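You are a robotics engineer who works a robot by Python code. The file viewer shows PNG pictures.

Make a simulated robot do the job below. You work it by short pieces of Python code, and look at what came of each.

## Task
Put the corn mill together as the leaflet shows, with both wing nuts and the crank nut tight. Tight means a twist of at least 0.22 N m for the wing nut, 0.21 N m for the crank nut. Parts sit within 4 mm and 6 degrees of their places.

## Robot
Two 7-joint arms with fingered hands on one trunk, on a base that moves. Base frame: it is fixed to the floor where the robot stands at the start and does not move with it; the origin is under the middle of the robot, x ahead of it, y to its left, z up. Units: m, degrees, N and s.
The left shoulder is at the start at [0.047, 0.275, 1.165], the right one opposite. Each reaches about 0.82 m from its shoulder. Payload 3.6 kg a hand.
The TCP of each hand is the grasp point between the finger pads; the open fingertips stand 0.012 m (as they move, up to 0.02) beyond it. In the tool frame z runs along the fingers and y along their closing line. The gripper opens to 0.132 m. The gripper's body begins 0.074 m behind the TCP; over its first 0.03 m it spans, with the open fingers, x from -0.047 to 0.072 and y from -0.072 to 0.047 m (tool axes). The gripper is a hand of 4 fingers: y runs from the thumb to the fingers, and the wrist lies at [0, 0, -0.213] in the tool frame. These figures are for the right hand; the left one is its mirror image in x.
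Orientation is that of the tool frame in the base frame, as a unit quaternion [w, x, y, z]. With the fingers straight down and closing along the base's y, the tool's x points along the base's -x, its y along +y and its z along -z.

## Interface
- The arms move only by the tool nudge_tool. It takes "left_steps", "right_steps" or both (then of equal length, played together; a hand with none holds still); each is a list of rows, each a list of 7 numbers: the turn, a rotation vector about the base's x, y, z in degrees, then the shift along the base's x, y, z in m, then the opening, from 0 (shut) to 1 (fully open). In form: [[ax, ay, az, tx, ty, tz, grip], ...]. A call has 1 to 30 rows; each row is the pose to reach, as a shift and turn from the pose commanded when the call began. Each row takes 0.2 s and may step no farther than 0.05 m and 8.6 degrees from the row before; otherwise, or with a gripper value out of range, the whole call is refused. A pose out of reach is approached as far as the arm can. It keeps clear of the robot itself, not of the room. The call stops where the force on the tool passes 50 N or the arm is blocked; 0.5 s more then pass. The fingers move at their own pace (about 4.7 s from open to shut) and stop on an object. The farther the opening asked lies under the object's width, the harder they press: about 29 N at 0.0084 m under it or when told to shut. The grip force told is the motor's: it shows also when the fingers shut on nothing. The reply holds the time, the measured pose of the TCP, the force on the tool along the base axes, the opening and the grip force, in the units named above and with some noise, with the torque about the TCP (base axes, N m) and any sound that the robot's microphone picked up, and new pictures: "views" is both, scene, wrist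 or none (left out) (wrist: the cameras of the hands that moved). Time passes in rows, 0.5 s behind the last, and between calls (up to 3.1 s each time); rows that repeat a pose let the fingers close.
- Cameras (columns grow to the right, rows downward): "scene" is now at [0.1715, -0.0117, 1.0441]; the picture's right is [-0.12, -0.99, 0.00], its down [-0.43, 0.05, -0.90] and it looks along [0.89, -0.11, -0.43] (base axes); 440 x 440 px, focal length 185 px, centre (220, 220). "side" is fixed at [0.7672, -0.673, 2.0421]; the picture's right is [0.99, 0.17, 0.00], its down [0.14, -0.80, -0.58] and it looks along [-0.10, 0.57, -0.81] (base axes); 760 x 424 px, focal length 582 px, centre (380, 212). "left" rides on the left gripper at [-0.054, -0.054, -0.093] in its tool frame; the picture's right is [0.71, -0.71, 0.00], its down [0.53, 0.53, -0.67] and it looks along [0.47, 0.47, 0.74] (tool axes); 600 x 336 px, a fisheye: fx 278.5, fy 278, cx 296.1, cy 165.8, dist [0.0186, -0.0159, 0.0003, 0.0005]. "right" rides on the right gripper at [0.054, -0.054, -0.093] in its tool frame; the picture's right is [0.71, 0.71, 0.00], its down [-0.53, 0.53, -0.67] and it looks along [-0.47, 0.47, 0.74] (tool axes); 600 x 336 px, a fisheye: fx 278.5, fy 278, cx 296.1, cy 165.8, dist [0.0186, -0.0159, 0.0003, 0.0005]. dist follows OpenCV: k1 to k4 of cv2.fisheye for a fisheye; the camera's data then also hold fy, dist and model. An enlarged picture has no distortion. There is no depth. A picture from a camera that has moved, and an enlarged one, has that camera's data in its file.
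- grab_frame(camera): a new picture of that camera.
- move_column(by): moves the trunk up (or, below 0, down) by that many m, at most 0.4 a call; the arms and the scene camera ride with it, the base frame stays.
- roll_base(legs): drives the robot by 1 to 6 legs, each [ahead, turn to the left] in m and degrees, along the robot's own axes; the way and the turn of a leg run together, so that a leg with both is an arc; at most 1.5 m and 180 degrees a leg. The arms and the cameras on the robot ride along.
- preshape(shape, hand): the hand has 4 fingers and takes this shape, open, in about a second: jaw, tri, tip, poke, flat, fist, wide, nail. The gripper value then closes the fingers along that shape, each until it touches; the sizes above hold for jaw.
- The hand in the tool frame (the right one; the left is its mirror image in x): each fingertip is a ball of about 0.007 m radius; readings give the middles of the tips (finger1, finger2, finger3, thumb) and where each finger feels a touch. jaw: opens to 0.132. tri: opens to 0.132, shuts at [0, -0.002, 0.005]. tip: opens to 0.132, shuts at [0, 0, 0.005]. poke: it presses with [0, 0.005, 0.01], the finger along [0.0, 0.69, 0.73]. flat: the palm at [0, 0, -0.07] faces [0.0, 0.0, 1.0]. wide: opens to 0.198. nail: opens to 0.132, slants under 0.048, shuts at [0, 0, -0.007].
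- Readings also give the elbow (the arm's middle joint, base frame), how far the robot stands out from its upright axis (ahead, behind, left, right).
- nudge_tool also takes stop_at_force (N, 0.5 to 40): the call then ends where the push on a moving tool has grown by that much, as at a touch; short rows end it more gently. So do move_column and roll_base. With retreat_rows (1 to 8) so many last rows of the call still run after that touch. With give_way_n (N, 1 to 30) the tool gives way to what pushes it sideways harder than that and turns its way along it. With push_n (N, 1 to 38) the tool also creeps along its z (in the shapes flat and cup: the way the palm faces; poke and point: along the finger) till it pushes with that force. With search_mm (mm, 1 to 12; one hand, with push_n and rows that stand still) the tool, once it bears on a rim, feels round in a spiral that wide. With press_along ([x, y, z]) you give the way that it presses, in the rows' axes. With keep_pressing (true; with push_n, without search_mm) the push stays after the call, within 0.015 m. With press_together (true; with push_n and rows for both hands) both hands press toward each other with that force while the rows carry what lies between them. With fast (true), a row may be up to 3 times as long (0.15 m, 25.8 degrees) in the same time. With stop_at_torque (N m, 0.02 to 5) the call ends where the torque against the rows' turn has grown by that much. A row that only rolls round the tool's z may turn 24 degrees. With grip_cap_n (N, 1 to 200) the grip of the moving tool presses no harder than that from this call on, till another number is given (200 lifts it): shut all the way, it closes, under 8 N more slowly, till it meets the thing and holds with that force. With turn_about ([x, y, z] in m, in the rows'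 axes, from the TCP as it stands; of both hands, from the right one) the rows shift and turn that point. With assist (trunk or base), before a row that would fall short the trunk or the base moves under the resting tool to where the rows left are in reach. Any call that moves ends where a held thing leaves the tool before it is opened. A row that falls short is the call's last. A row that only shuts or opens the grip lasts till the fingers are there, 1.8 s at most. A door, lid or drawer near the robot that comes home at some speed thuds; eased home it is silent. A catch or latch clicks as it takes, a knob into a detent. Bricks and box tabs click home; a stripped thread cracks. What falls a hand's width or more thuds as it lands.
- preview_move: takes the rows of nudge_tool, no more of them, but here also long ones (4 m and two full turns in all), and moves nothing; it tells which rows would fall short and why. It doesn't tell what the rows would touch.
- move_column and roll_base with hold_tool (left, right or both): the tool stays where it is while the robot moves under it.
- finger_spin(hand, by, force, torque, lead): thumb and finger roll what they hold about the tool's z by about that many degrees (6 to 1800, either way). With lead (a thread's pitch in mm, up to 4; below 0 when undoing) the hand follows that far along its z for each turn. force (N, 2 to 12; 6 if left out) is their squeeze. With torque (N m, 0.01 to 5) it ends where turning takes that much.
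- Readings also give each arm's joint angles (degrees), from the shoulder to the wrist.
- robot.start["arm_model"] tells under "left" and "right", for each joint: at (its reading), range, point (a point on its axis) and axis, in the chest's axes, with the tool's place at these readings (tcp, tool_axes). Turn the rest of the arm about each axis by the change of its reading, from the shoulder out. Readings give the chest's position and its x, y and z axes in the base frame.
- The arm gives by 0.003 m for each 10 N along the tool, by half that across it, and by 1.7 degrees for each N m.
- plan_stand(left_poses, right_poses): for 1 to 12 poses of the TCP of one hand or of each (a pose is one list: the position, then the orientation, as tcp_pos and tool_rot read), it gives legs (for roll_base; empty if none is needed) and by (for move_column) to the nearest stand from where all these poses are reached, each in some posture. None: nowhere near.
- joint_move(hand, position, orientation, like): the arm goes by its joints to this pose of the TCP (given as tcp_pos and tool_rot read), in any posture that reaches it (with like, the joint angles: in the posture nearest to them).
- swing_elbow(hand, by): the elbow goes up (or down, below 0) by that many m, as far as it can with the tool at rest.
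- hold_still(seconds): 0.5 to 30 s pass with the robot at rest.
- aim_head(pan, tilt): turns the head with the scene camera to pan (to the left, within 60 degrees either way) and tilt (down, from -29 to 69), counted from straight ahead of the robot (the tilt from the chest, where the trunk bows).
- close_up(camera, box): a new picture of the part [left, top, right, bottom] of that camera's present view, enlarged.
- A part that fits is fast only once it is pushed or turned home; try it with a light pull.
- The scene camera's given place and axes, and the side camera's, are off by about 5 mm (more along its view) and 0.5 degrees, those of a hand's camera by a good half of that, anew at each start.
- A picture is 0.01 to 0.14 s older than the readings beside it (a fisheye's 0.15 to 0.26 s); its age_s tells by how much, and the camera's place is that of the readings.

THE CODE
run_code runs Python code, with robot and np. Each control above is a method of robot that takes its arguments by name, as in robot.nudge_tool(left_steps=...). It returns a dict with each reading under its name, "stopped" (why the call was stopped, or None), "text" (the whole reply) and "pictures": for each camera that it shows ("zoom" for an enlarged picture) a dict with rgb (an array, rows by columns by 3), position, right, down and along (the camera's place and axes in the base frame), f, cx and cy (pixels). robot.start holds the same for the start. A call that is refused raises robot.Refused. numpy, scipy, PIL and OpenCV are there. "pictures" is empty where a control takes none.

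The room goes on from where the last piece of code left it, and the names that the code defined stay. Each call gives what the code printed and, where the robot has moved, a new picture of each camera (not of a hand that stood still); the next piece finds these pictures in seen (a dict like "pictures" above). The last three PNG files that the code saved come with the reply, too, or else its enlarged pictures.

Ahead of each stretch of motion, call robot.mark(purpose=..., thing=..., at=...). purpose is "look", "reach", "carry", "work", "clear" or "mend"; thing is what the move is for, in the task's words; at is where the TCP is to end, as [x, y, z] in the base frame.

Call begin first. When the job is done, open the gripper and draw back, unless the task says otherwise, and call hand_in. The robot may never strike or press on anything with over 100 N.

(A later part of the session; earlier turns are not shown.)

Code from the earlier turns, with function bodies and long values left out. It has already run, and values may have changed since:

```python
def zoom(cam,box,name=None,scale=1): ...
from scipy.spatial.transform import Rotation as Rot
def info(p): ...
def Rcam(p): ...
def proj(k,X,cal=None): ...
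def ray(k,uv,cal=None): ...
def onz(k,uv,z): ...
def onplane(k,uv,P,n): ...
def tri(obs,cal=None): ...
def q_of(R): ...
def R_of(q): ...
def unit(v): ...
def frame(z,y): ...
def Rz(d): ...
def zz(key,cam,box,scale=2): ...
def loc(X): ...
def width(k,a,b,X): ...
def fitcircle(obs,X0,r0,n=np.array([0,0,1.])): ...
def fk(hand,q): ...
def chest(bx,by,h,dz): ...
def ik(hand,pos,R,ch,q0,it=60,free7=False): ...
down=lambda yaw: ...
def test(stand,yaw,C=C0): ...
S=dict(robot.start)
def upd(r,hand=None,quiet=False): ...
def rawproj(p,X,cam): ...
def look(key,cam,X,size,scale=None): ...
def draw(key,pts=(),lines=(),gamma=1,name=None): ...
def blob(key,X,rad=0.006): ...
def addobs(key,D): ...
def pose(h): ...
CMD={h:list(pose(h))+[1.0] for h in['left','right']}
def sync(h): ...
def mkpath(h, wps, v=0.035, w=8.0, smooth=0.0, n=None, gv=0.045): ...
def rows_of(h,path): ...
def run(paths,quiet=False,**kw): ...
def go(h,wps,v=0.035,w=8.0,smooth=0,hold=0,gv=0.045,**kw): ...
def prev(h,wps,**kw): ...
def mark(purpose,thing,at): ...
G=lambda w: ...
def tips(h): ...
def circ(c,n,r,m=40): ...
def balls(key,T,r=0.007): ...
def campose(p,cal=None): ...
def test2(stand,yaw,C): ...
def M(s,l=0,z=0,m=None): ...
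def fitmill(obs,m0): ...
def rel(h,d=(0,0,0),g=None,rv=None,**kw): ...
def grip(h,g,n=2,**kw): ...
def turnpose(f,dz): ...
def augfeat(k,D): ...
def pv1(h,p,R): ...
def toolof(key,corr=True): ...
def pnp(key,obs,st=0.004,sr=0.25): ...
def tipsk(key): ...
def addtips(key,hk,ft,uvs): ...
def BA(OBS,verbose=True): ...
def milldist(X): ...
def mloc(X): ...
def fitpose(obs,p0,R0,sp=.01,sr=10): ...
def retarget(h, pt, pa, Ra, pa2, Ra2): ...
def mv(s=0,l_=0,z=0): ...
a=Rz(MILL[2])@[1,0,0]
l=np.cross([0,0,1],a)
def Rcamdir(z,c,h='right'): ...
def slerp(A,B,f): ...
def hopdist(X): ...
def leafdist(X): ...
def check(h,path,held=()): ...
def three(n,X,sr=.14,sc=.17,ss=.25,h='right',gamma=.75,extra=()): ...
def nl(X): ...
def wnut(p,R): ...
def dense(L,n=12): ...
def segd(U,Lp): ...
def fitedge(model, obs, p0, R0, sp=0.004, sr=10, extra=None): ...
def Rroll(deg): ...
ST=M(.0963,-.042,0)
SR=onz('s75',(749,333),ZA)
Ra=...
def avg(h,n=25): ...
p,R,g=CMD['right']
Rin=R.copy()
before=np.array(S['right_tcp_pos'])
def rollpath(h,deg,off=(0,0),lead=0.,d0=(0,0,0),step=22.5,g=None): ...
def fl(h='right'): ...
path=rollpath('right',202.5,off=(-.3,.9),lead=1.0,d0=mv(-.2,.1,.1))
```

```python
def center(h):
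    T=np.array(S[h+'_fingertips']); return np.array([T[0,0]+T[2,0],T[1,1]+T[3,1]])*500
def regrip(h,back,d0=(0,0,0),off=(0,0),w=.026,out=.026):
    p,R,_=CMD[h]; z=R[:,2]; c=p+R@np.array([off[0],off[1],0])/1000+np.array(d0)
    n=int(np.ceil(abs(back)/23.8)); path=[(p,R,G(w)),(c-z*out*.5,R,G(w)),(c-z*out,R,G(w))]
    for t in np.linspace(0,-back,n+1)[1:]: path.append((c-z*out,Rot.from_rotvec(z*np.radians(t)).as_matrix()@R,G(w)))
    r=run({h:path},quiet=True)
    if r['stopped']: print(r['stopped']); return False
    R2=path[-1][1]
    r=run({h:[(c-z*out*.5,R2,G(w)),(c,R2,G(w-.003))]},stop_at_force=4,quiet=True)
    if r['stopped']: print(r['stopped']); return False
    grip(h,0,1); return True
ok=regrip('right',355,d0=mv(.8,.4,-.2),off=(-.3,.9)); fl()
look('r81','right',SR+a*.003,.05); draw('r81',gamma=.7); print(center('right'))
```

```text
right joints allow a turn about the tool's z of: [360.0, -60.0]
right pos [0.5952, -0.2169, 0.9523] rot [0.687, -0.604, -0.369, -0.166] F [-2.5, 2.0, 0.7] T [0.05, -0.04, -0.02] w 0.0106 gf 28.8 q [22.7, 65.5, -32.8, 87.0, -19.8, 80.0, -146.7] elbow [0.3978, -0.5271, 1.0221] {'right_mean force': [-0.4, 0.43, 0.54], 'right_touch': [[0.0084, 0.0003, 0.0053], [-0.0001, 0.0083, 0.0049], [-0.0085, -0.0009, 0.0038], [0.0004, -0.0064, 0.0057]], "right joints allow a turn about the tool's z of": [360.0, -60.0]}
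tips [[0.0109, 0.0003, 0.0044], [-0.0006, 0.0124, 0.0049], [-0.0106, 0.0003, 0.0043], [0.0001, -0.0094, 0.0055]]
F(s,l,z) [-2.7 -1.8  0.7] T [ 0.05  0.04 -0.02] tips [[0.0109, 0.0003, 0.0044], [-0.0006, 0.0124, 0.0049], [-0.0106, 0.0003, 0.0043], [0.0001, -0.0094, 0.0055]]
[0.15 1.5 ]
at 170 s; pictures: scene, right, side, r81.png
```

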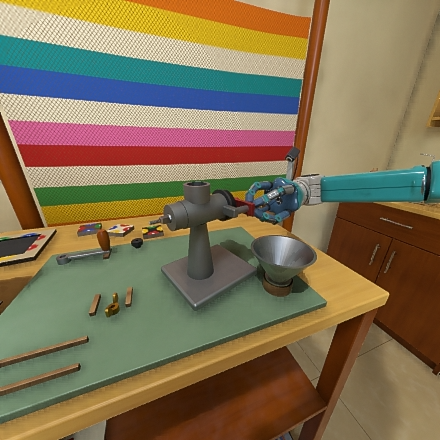

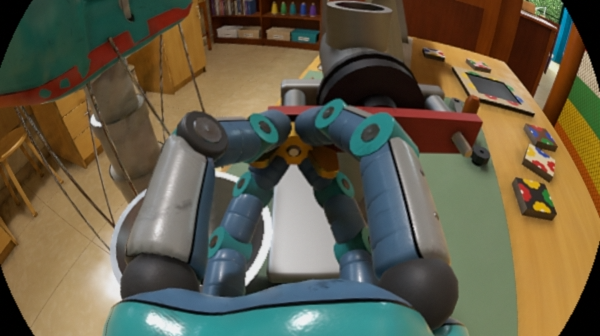

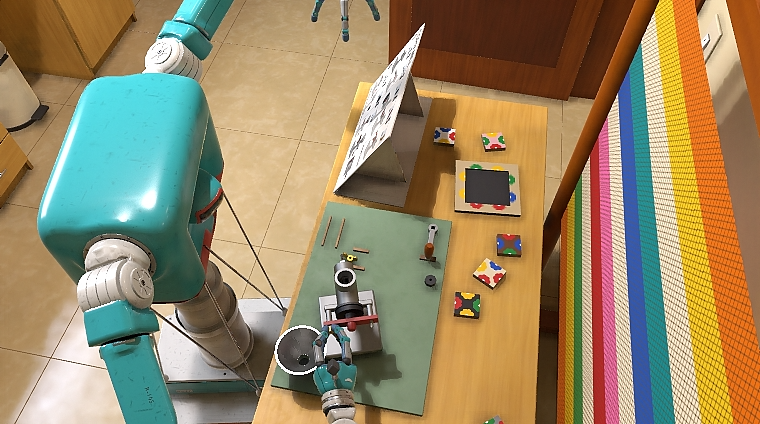

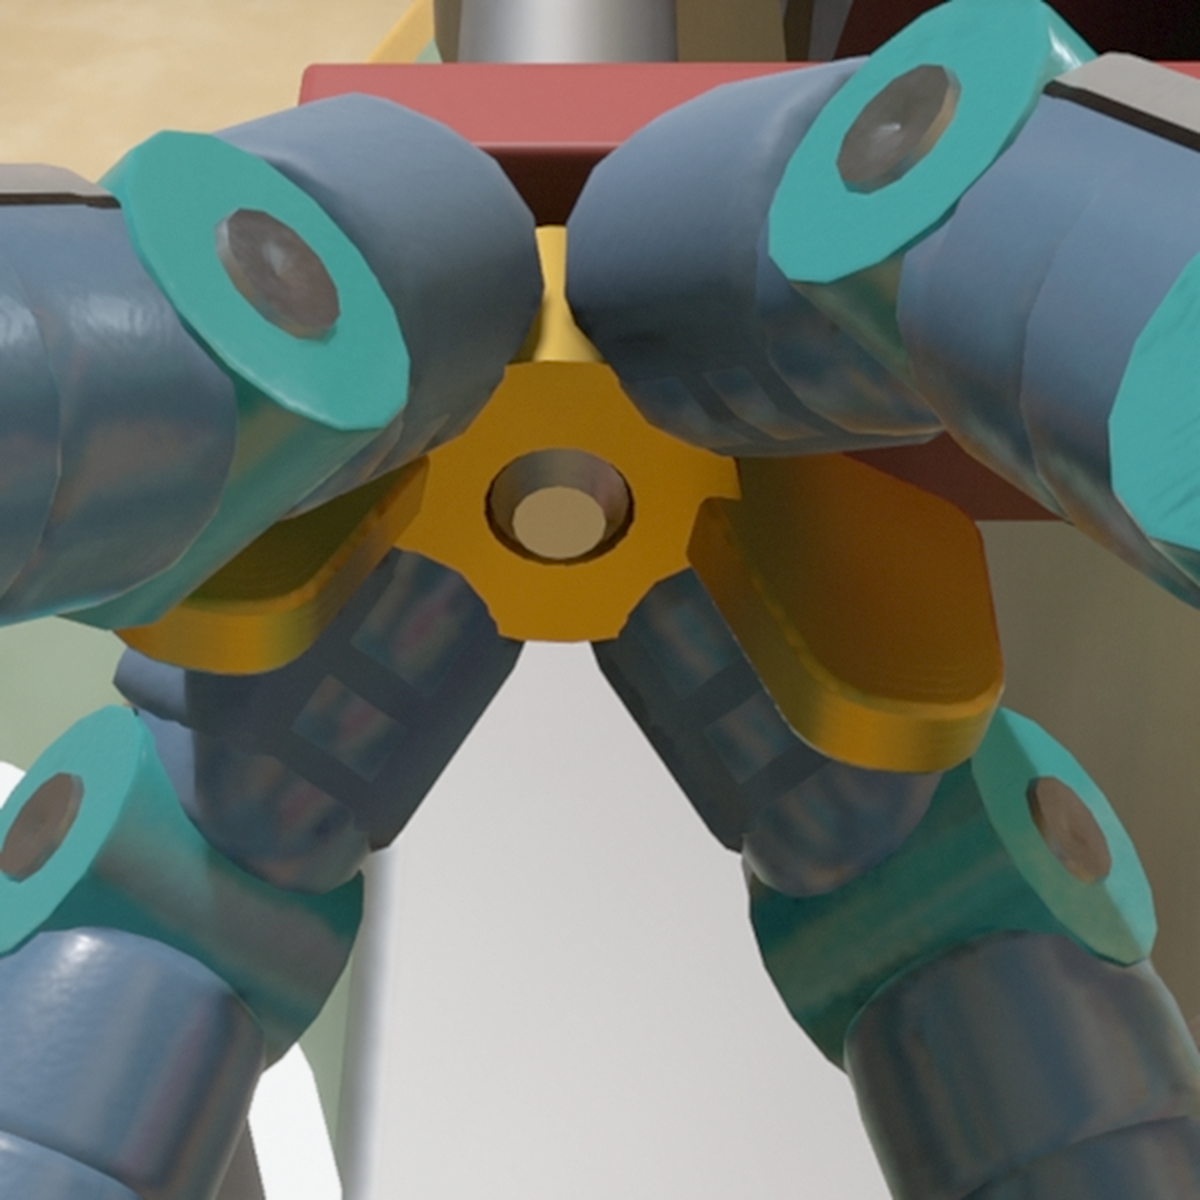

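```python
path=rollpath('right',352,off=(-.1,.9),lead=.4,d0=mv(0,-.25,.1))
r=run({'right':path},stop_at_torque=.28); fl()
look('r82','right',SR+a*.003,.05); look('s82','side',ST+a*.012,.2)
for k in('r82','s82'): draw(k,[],[],gamma=.7)
```

```text
right joints allow a turn about the tool's z of: [10.0, -360.0]
right pos [0.595, -0.2163, 0.953] rot [0.674, -0.579, -0.408, -0.213] F [-1.9, 4.7, 1.2] T [0.02, -0.03, -0.04] w 0.0105 gf 28.3 q [74.5, 75.9, -115.9, 88.0, 22.1, 80.6, 167.7] elbow [0.4791, -0.498, 1.1673] {'right_touch': [[0.0077, 0.0004, 0.0055], [-0.0002, 0.0077, 0.0046], [-0.008, -0.0012, 0.004], [0.0005, -0.0075, 0.005]], "right joints allow a turn about the tool's z of": [10.0, -360.0]}
F(s,l,z) [-5.1 -0.4  1.2] T [ 0.03  0.01 -0.04] tips [[0.0109, 0.0003, 0.0044], [-0.0006, 0.0124, 0.0049], [-0.0106, 0.0003, 0.0043], [0.0001, -0.0094, 0.0055]]
at 174 s; pictures: scene, right, side, r82.png, s82.png
```

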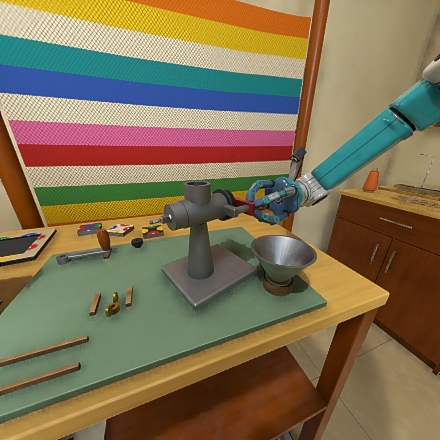

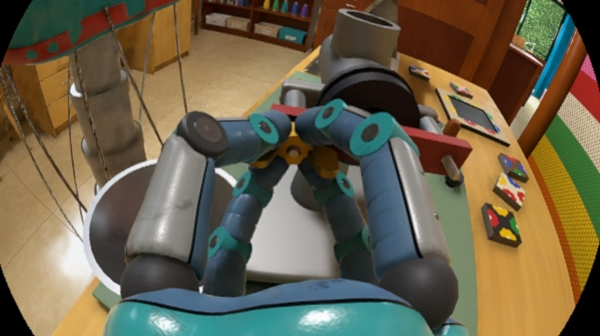

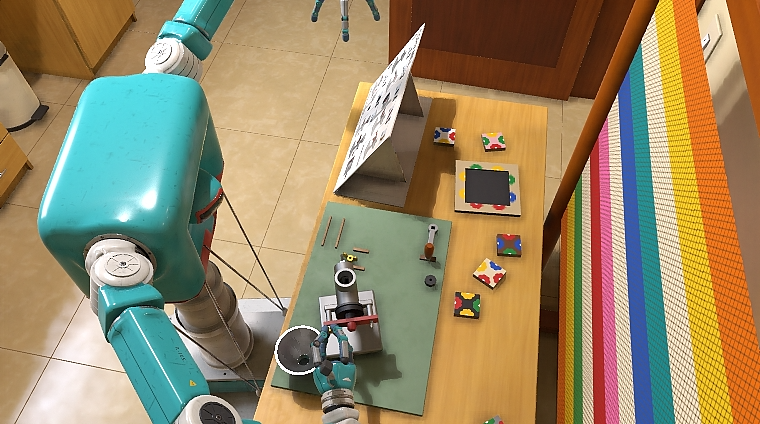

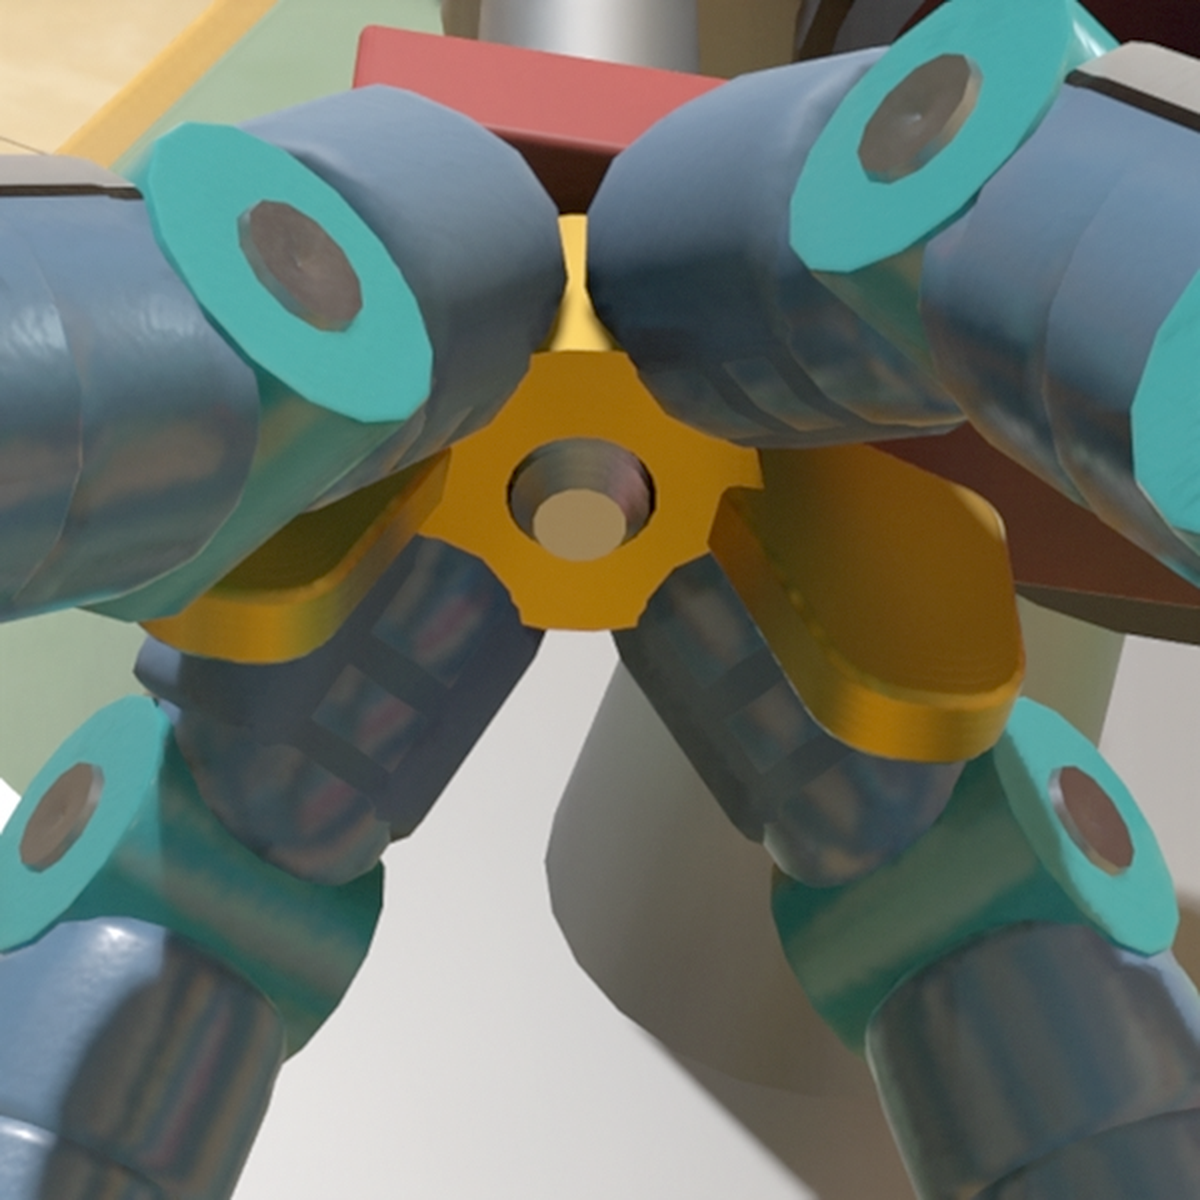

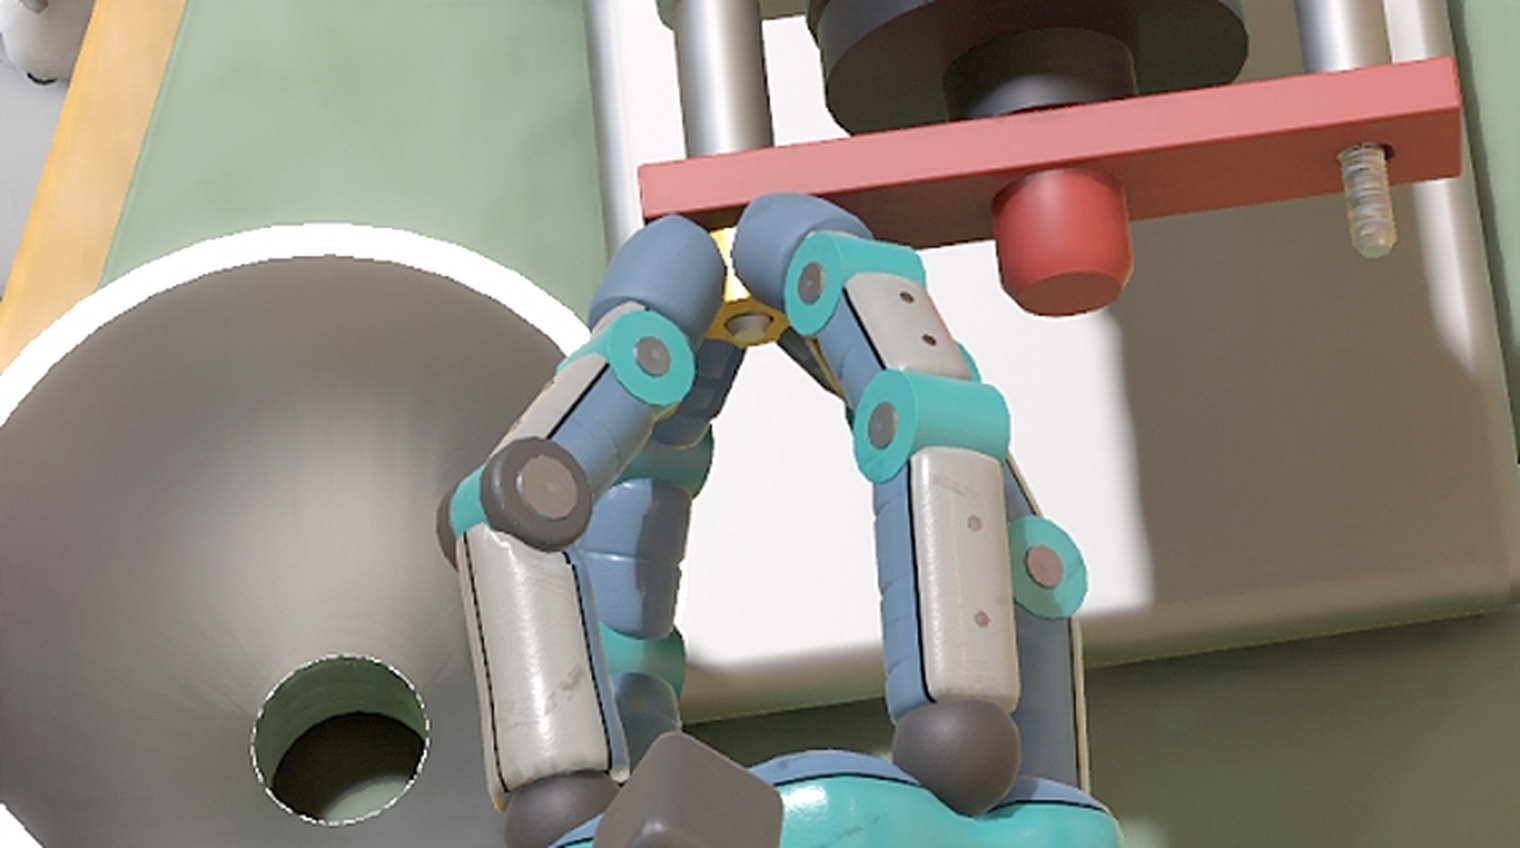

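```python
ok=regrip('right',358,d0=mv(1.3,0,.5),off=(0,.3)); fl()
if ok:
    path=rollpath('right',358,off=(-.1,.9),lead=.8)
    r=run({'right':path},stop_at_torque=.13); fl()
look('r83','right',SR+a*.003,.05); look('s83','side',ST+a*.012,.2); look('c83','scene',SR,.07)
for k in('r83','s83','c83'): draw(k,[],[],gamma=.7)
```

```text
right joints allow a turn about the tool's z of: [360.0, -50.0]
right pos [0.5959, -0.2173, 0.9516] rot [0.677, -0.585, -0.399, -0.203] F [-1.4, 2.2, -0.4] T [0.05, -0.03, 0.02] w 0.0131 gf 29.1 q [22.5, 65.4, -32.5, 86.9, -19.8, 80.0, -152.7] elbow [0.3991, -0.5262, 1.0227] {'right_mean force': [-0.41, 0.56, 0.14], 'right_touch': [[0.0069, 0.0005, 0.0033], [0.0004, 0.0092, 0.0034], [-0.0081, -0.0011, 0.0041], [0.0003, -0.0075, 0.0043]], "right joints allow a turn about the tool's z of": [360.0, -50.0]}
tips [[0.0105, 0.0004, 0.0037], [-0.0006, 0.0121, 0.0036], [-0.0109, 0.0, 0.0043], [0.0005, -0.0094, 0.0033]]
F(s,l,z) [-2.5 -0.7 -0.4] T [0.04 0.04 0.02] tips [[0.0105, 0.0004, 0.0037], [-0.0006, 0.0121, 0.0036], [-0.0109, 0.0, 0.0043], [0.0005, -0.0094, 0.0033]]
right joints allow a turn about the tool's z of: [10.0, -360.0]
right pos [0.5954, -0.2177, 0.9527] rot [0.675, -0.578, -0.408, -0.211] F [-1.4, 1.7, -0.1] T [0.03, -0.04, -0.04] w 0.0128 gf 29.0 q [74.8, 75.7, -116.3, 87.8, 22.2, 81.0, 167.8] elbow [0.4812, -0.4977, 1.1682] {'right_touch': [[0.0074, 0.0007, 0.0039], [-0.0002, 0.0076, 0.0041], [-0.0081, -0.0011, 0.0042], [-0.0001, -0.0065, 0.0041]], "right joints allow a turn about the tool's z of": [10.0, -360.0]}
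F(s,l,z) [-2.  -0.8 -0.1] T [ 0.05  0.02 -0.04] tips [[0.0105, 0.0004, 0.0037], [0.0006, 0.0105, 0.004], [-0.0109, 0.0, 0.0043], [0.0005, -0.0094, 0.0033]]
at 187 s; pictures: scene, side, r83.png, s83.png, c83.png
```

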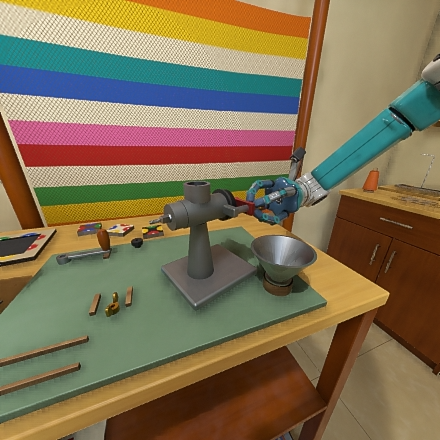

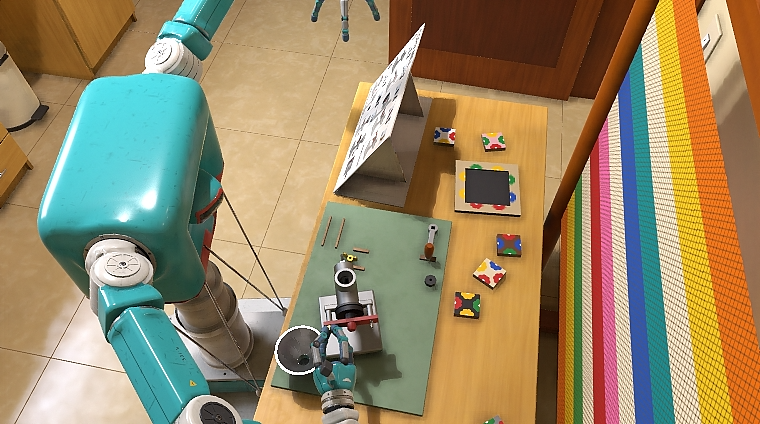

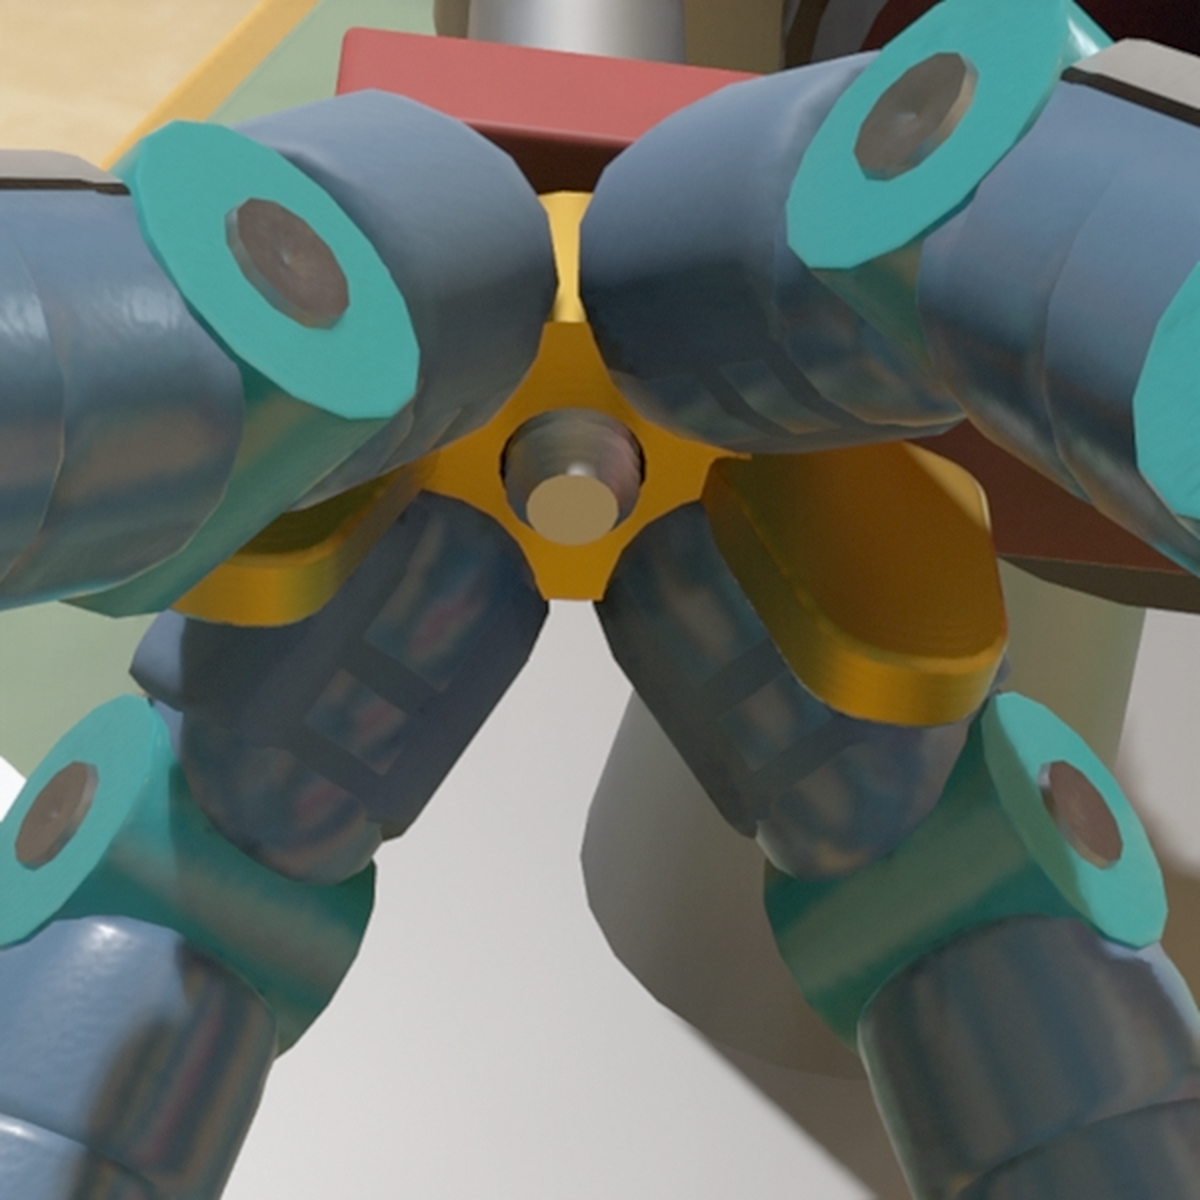

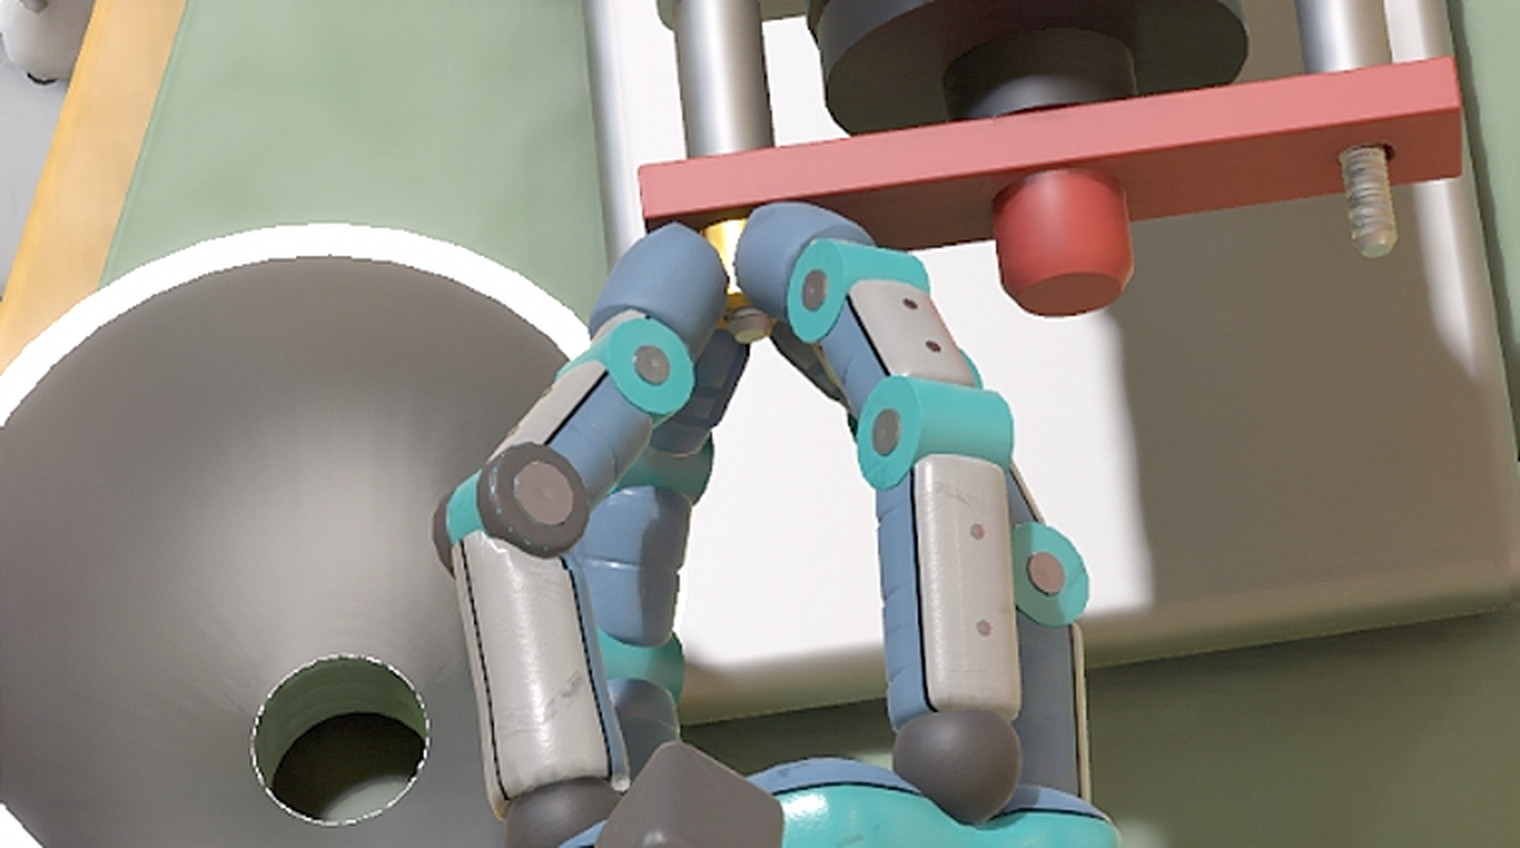

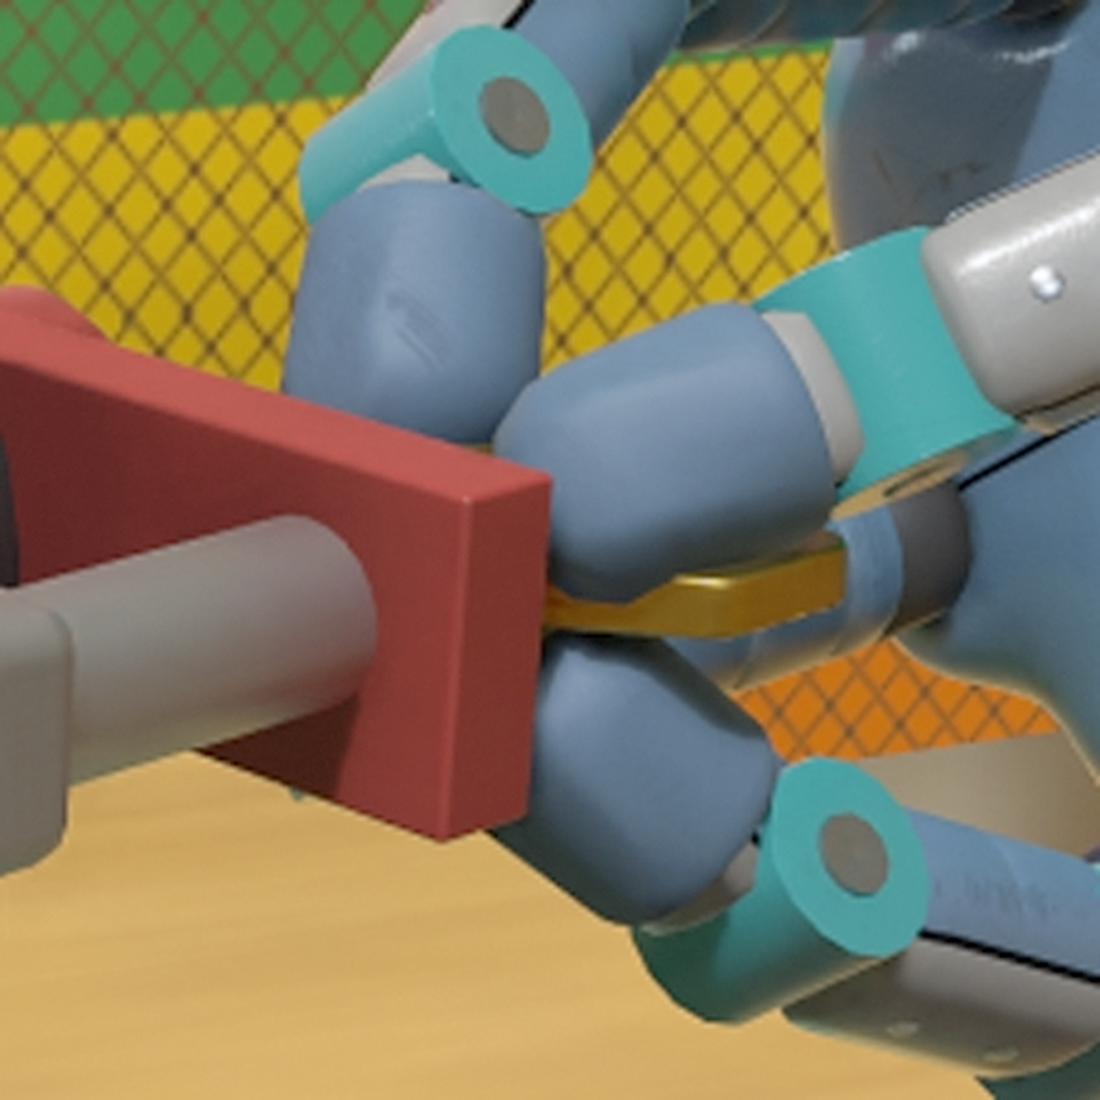

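```python
ok=regrip('right',358,d0=mv(0,0,.1),off=(0,.3)); fl()
if ok:
    R0=CMD['right'][1].copy()
    path=rollpath('right',355,off=(-.1,.8),lead=.8,step=12)
    r=run({'right':path},stop_at_torque=.2); fl()
    print(np.degrees(Rot.from_matrix(CMD['right'][1]@R0.T).as_rotvec())@-a)
look('r84','right',SR+a*.003,.05); look('s84','side',ST+a*.012,.2)
for k in('r84','s84'): draw(k,[],[],gamma=.7)
```

```text
right joints allow a turn about the tool's z of: [360.0, -50.0]
right pos [0.5953, -0.2169, 0.9517] rot [0.678, -0.584, -0.4, -0.199] F [-0.6, 0.9, 1.0] T [0.01, -0.01, -0.04] w 0.0114 gf 25.9 q [24.2, 67.0, -35.8, 87.1, -17.7, 79.4, -154.3] elbow [0.4046, -0.5287, 1.0311] {'right_mean force': [-0.17, 0.72, 0.39], 'right_touch': [[0.0077, 0.0011, 0.005], [0.0, 0.008, 0.005], [-0.0083, -0.0011, 0.0057], [0.0, -0.0077, 0.0038]], "right joints allow a turn about the tool's z of": [360.0, -50.0]}
tips [[0.0115, 0.0003, 0.0051], [-0.0002, 0.0111, 0.0051], [-0.0108, -0.0002, 0.0055], [-0.0004, -0.0115, 0.0036]]
F(s,l,z) [-1.  -0.3  1. ] T [ 0.01  0.01 -0.04] tips [[0.0115, 0.0003, 0.0051], [-0.0002, 0.0111, 0.0051], [-0.0108, -0.0002, 0.0055], [-0.0004, -0.0115, 0.0036]]
right joints allow a turn about the tool's z of: [20.0, -360.0]
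right pos [0.5951, -0.2176, 0.9513] rot [0.668, -0.567, -0.423, -0.228] F [-1.7, 4.1, 0.0] T [-0.03, -0.04, 0.0] w 0.0119 gf 28.7 q [75.8, 75.3, -118.0, 87.7, 23.0, 81.3, 164.0] elbow [0.4814, -0.4961, 1.1666] {'right_touch': [[0.0084, 0.001, 0.0057], [0.0008, 0.008, 0.0048], [-0.0085, -0.0012, 0.0039], [0.0001, -0.0079, 0.0048]], "right joints allow a turn about the tool's z of": [20.0, -360.0]}
F(s,l,z) [-4.4 -0.3  0. ] T [ 0.03 -0.04  0.  ] tips [[0.0115, 0.0003, 0.0051], [-0.0002, 0.0111, 0.0051], [-0.0115, -0.0003, 0.0054], [-0.0004, -0.0115, 0.0036]]
-4.999928552480836
at 201 s; pictures: scene, right, side, r84.png, s84.png
```

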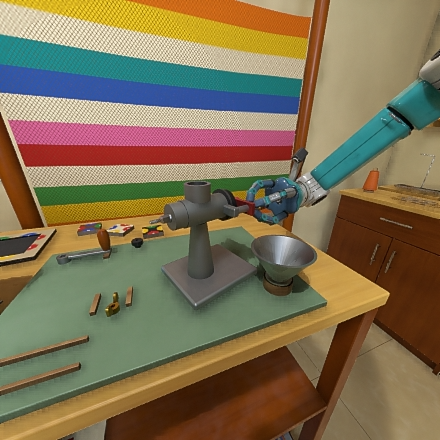

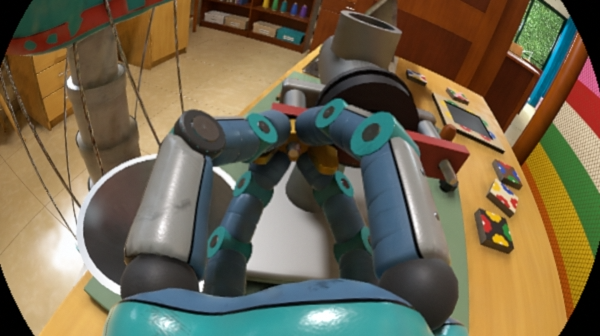

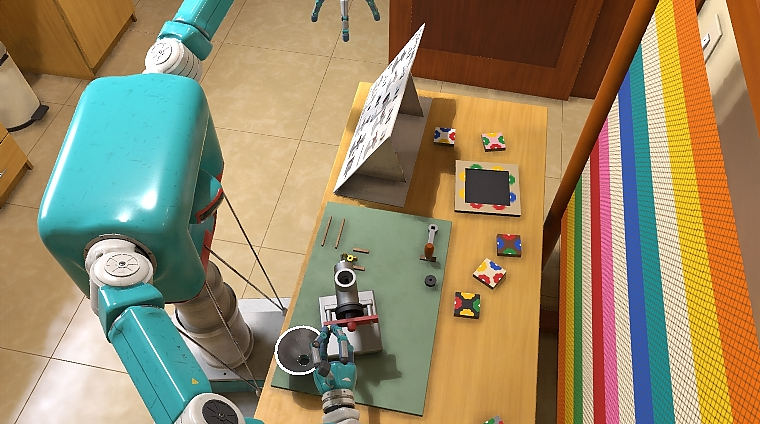

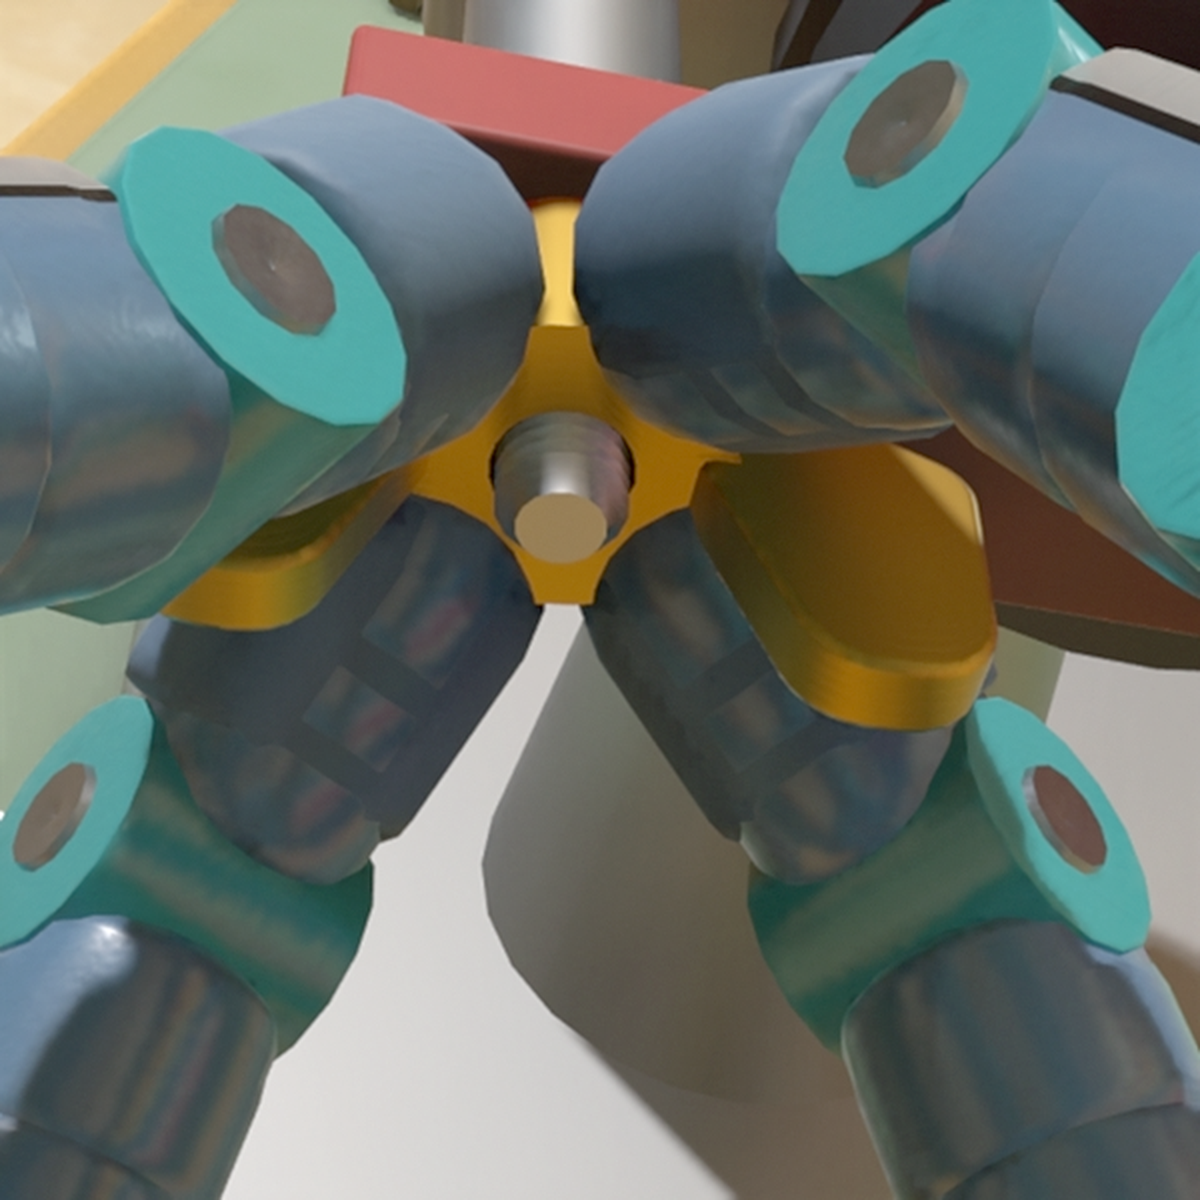

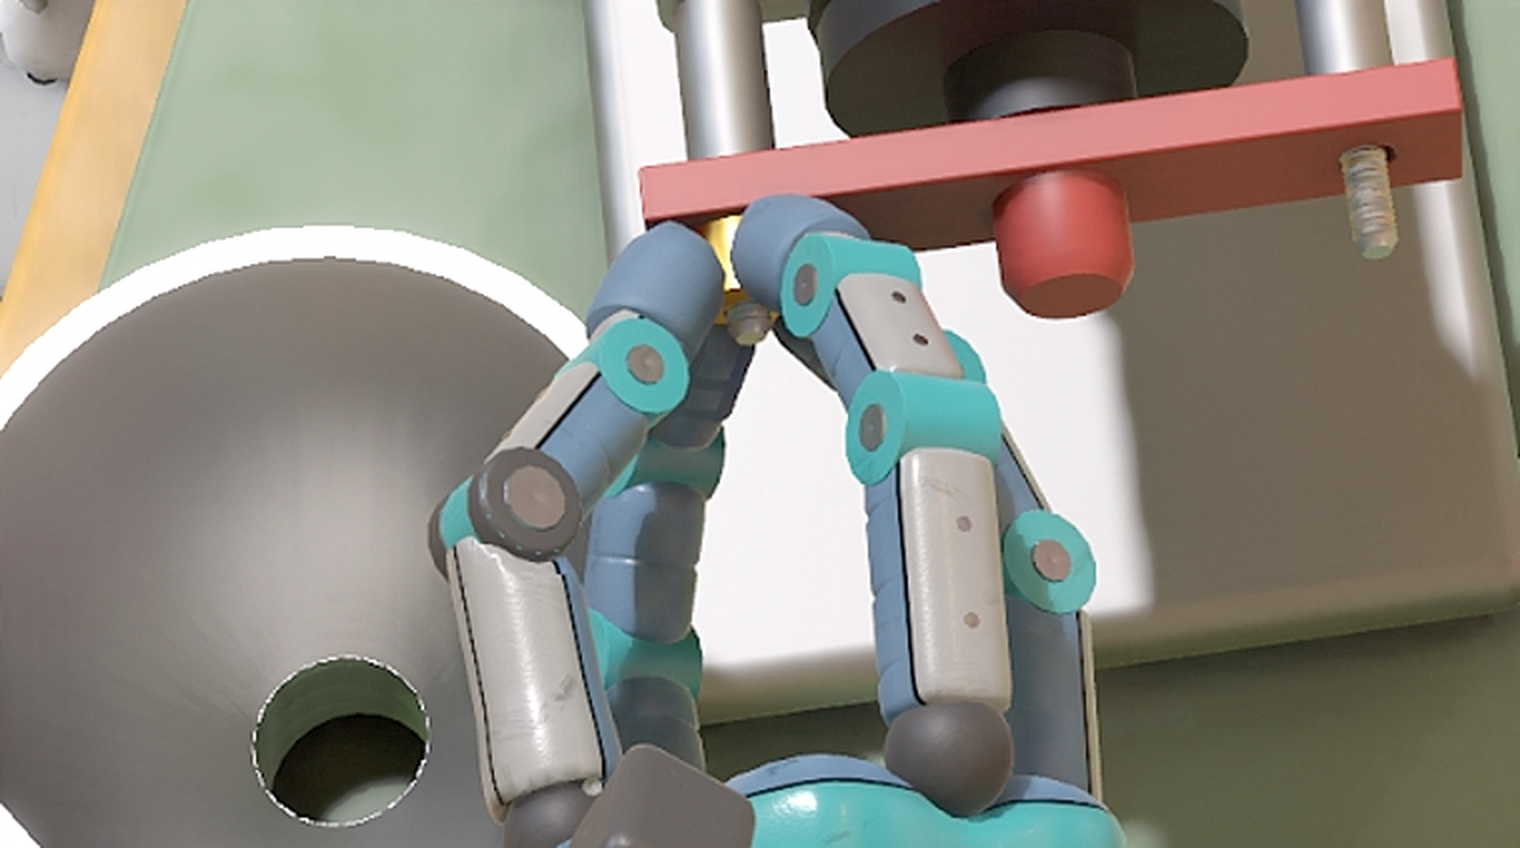

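```python
ok=regrip('right',268,d0=mv(-.4,0,0),off=(0,0)); fl()
if ok:
    R0=CMD['right'][1].copy()
    path=rollpath('right',270,off=(0,.3),lead=.8,step=10)
    r=run({'right':path},stop_at_torque=.2); fl()
    print(np.degrees(Rot.from_matrix(CMD['right'][1]@R0.T).as_rotvec())@-a)
look('r85','right',SR+a*.003,.05); look('s85','side',ST+a*.012,.2)
for k in('r85','s85'): draw(k,[],[],gamma=.7)
```

```text
right joints allow a turn about the tool's z of: [290.0, -140.0]
right pos [0.5964, -0.2166, 0.9514] rot [-0.627, 0.702, -0.11, -0.32] F [0.9, 2.4, 0.4] T [0.01, -0.08, -0.02] w 0.0111 gf 20.2 q [36.8, 74.5, -58.2, 87.5, -4.6, 77.3, -79.1] elbow [0.4295, -0.5378, 1.0779] {'right_mean force': [0.7, -0.08, 0.15], 'right_touch': [[0.0079, -0.0001, 0.0054], [-0.0002, 0.008, 0.0033], [-0.0084, -0.0005, 0.0042], [0.0012, -0.0075, 0.0048]], "right joints allow a turn about the tool's z of": [290.0, -140.0]}
tips [[0.011, -0.0006, 0.005], [-0.0009, 0.0102, 0.0038], [-0.0108, 0.0007, 0.0034], [0.0, -0.0111, 0.005]]
F(s,l,z) [-2.   1.6  0.4] T [ 0.08 -0.02 -0.02] tips [[0.011, -0.0006, 0.005], [-0.0009, 0.0102, 0.0038], [-0.0108, 0.0007, 0.0034], [0.0, -0.0111, 0.005]]
right joints allow a turn about the tool's z of: [210.0, -210.0] | stopped in row 8 (right hand): the torque grew by the amount asked; the commanded pose is now the measured one
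right pos [0.5963, -0.2164, 0.9511] rot [0.323, -0.511, 0.493, 0.626] F [-2.0, -0.4, 1.2] T [0.02, -0.06, -0.05] w 0.0111 gf 28.5 q [46.9, 76.5, -73.8, 87.1, 2.8, 77.8, -15.3] elbow [0.4428, -0.5284, 1.1044] {'right_touch': [[0.0082, 0.0, 0.0047], [-0.0009, 0.0077, 0.0044], [-0.0076, 0.0001, 0.0046], [0.0012, -0.0076, 0.0052]], "right joints allow a turn about the tool's z of": [210.0, -210.0]}
STOPPED: stopped in row 8 (right hand): the torque grew by the amount asked; the commanded pose is now the measured one
F(s,l,z) [-0.2 -2.   1.2] T [ 0.06  0.   -0.05] tips [[0.011, -0.0006, 0.005], [-0.0009, 0.0102, 0.0038], [-0.0108, 0.0007, 0.0034], [0.0, -0.0111, 0.005]]
70.86368145609731
at 212 s; pictures: scene, right, side, r85.png, s85.png
```

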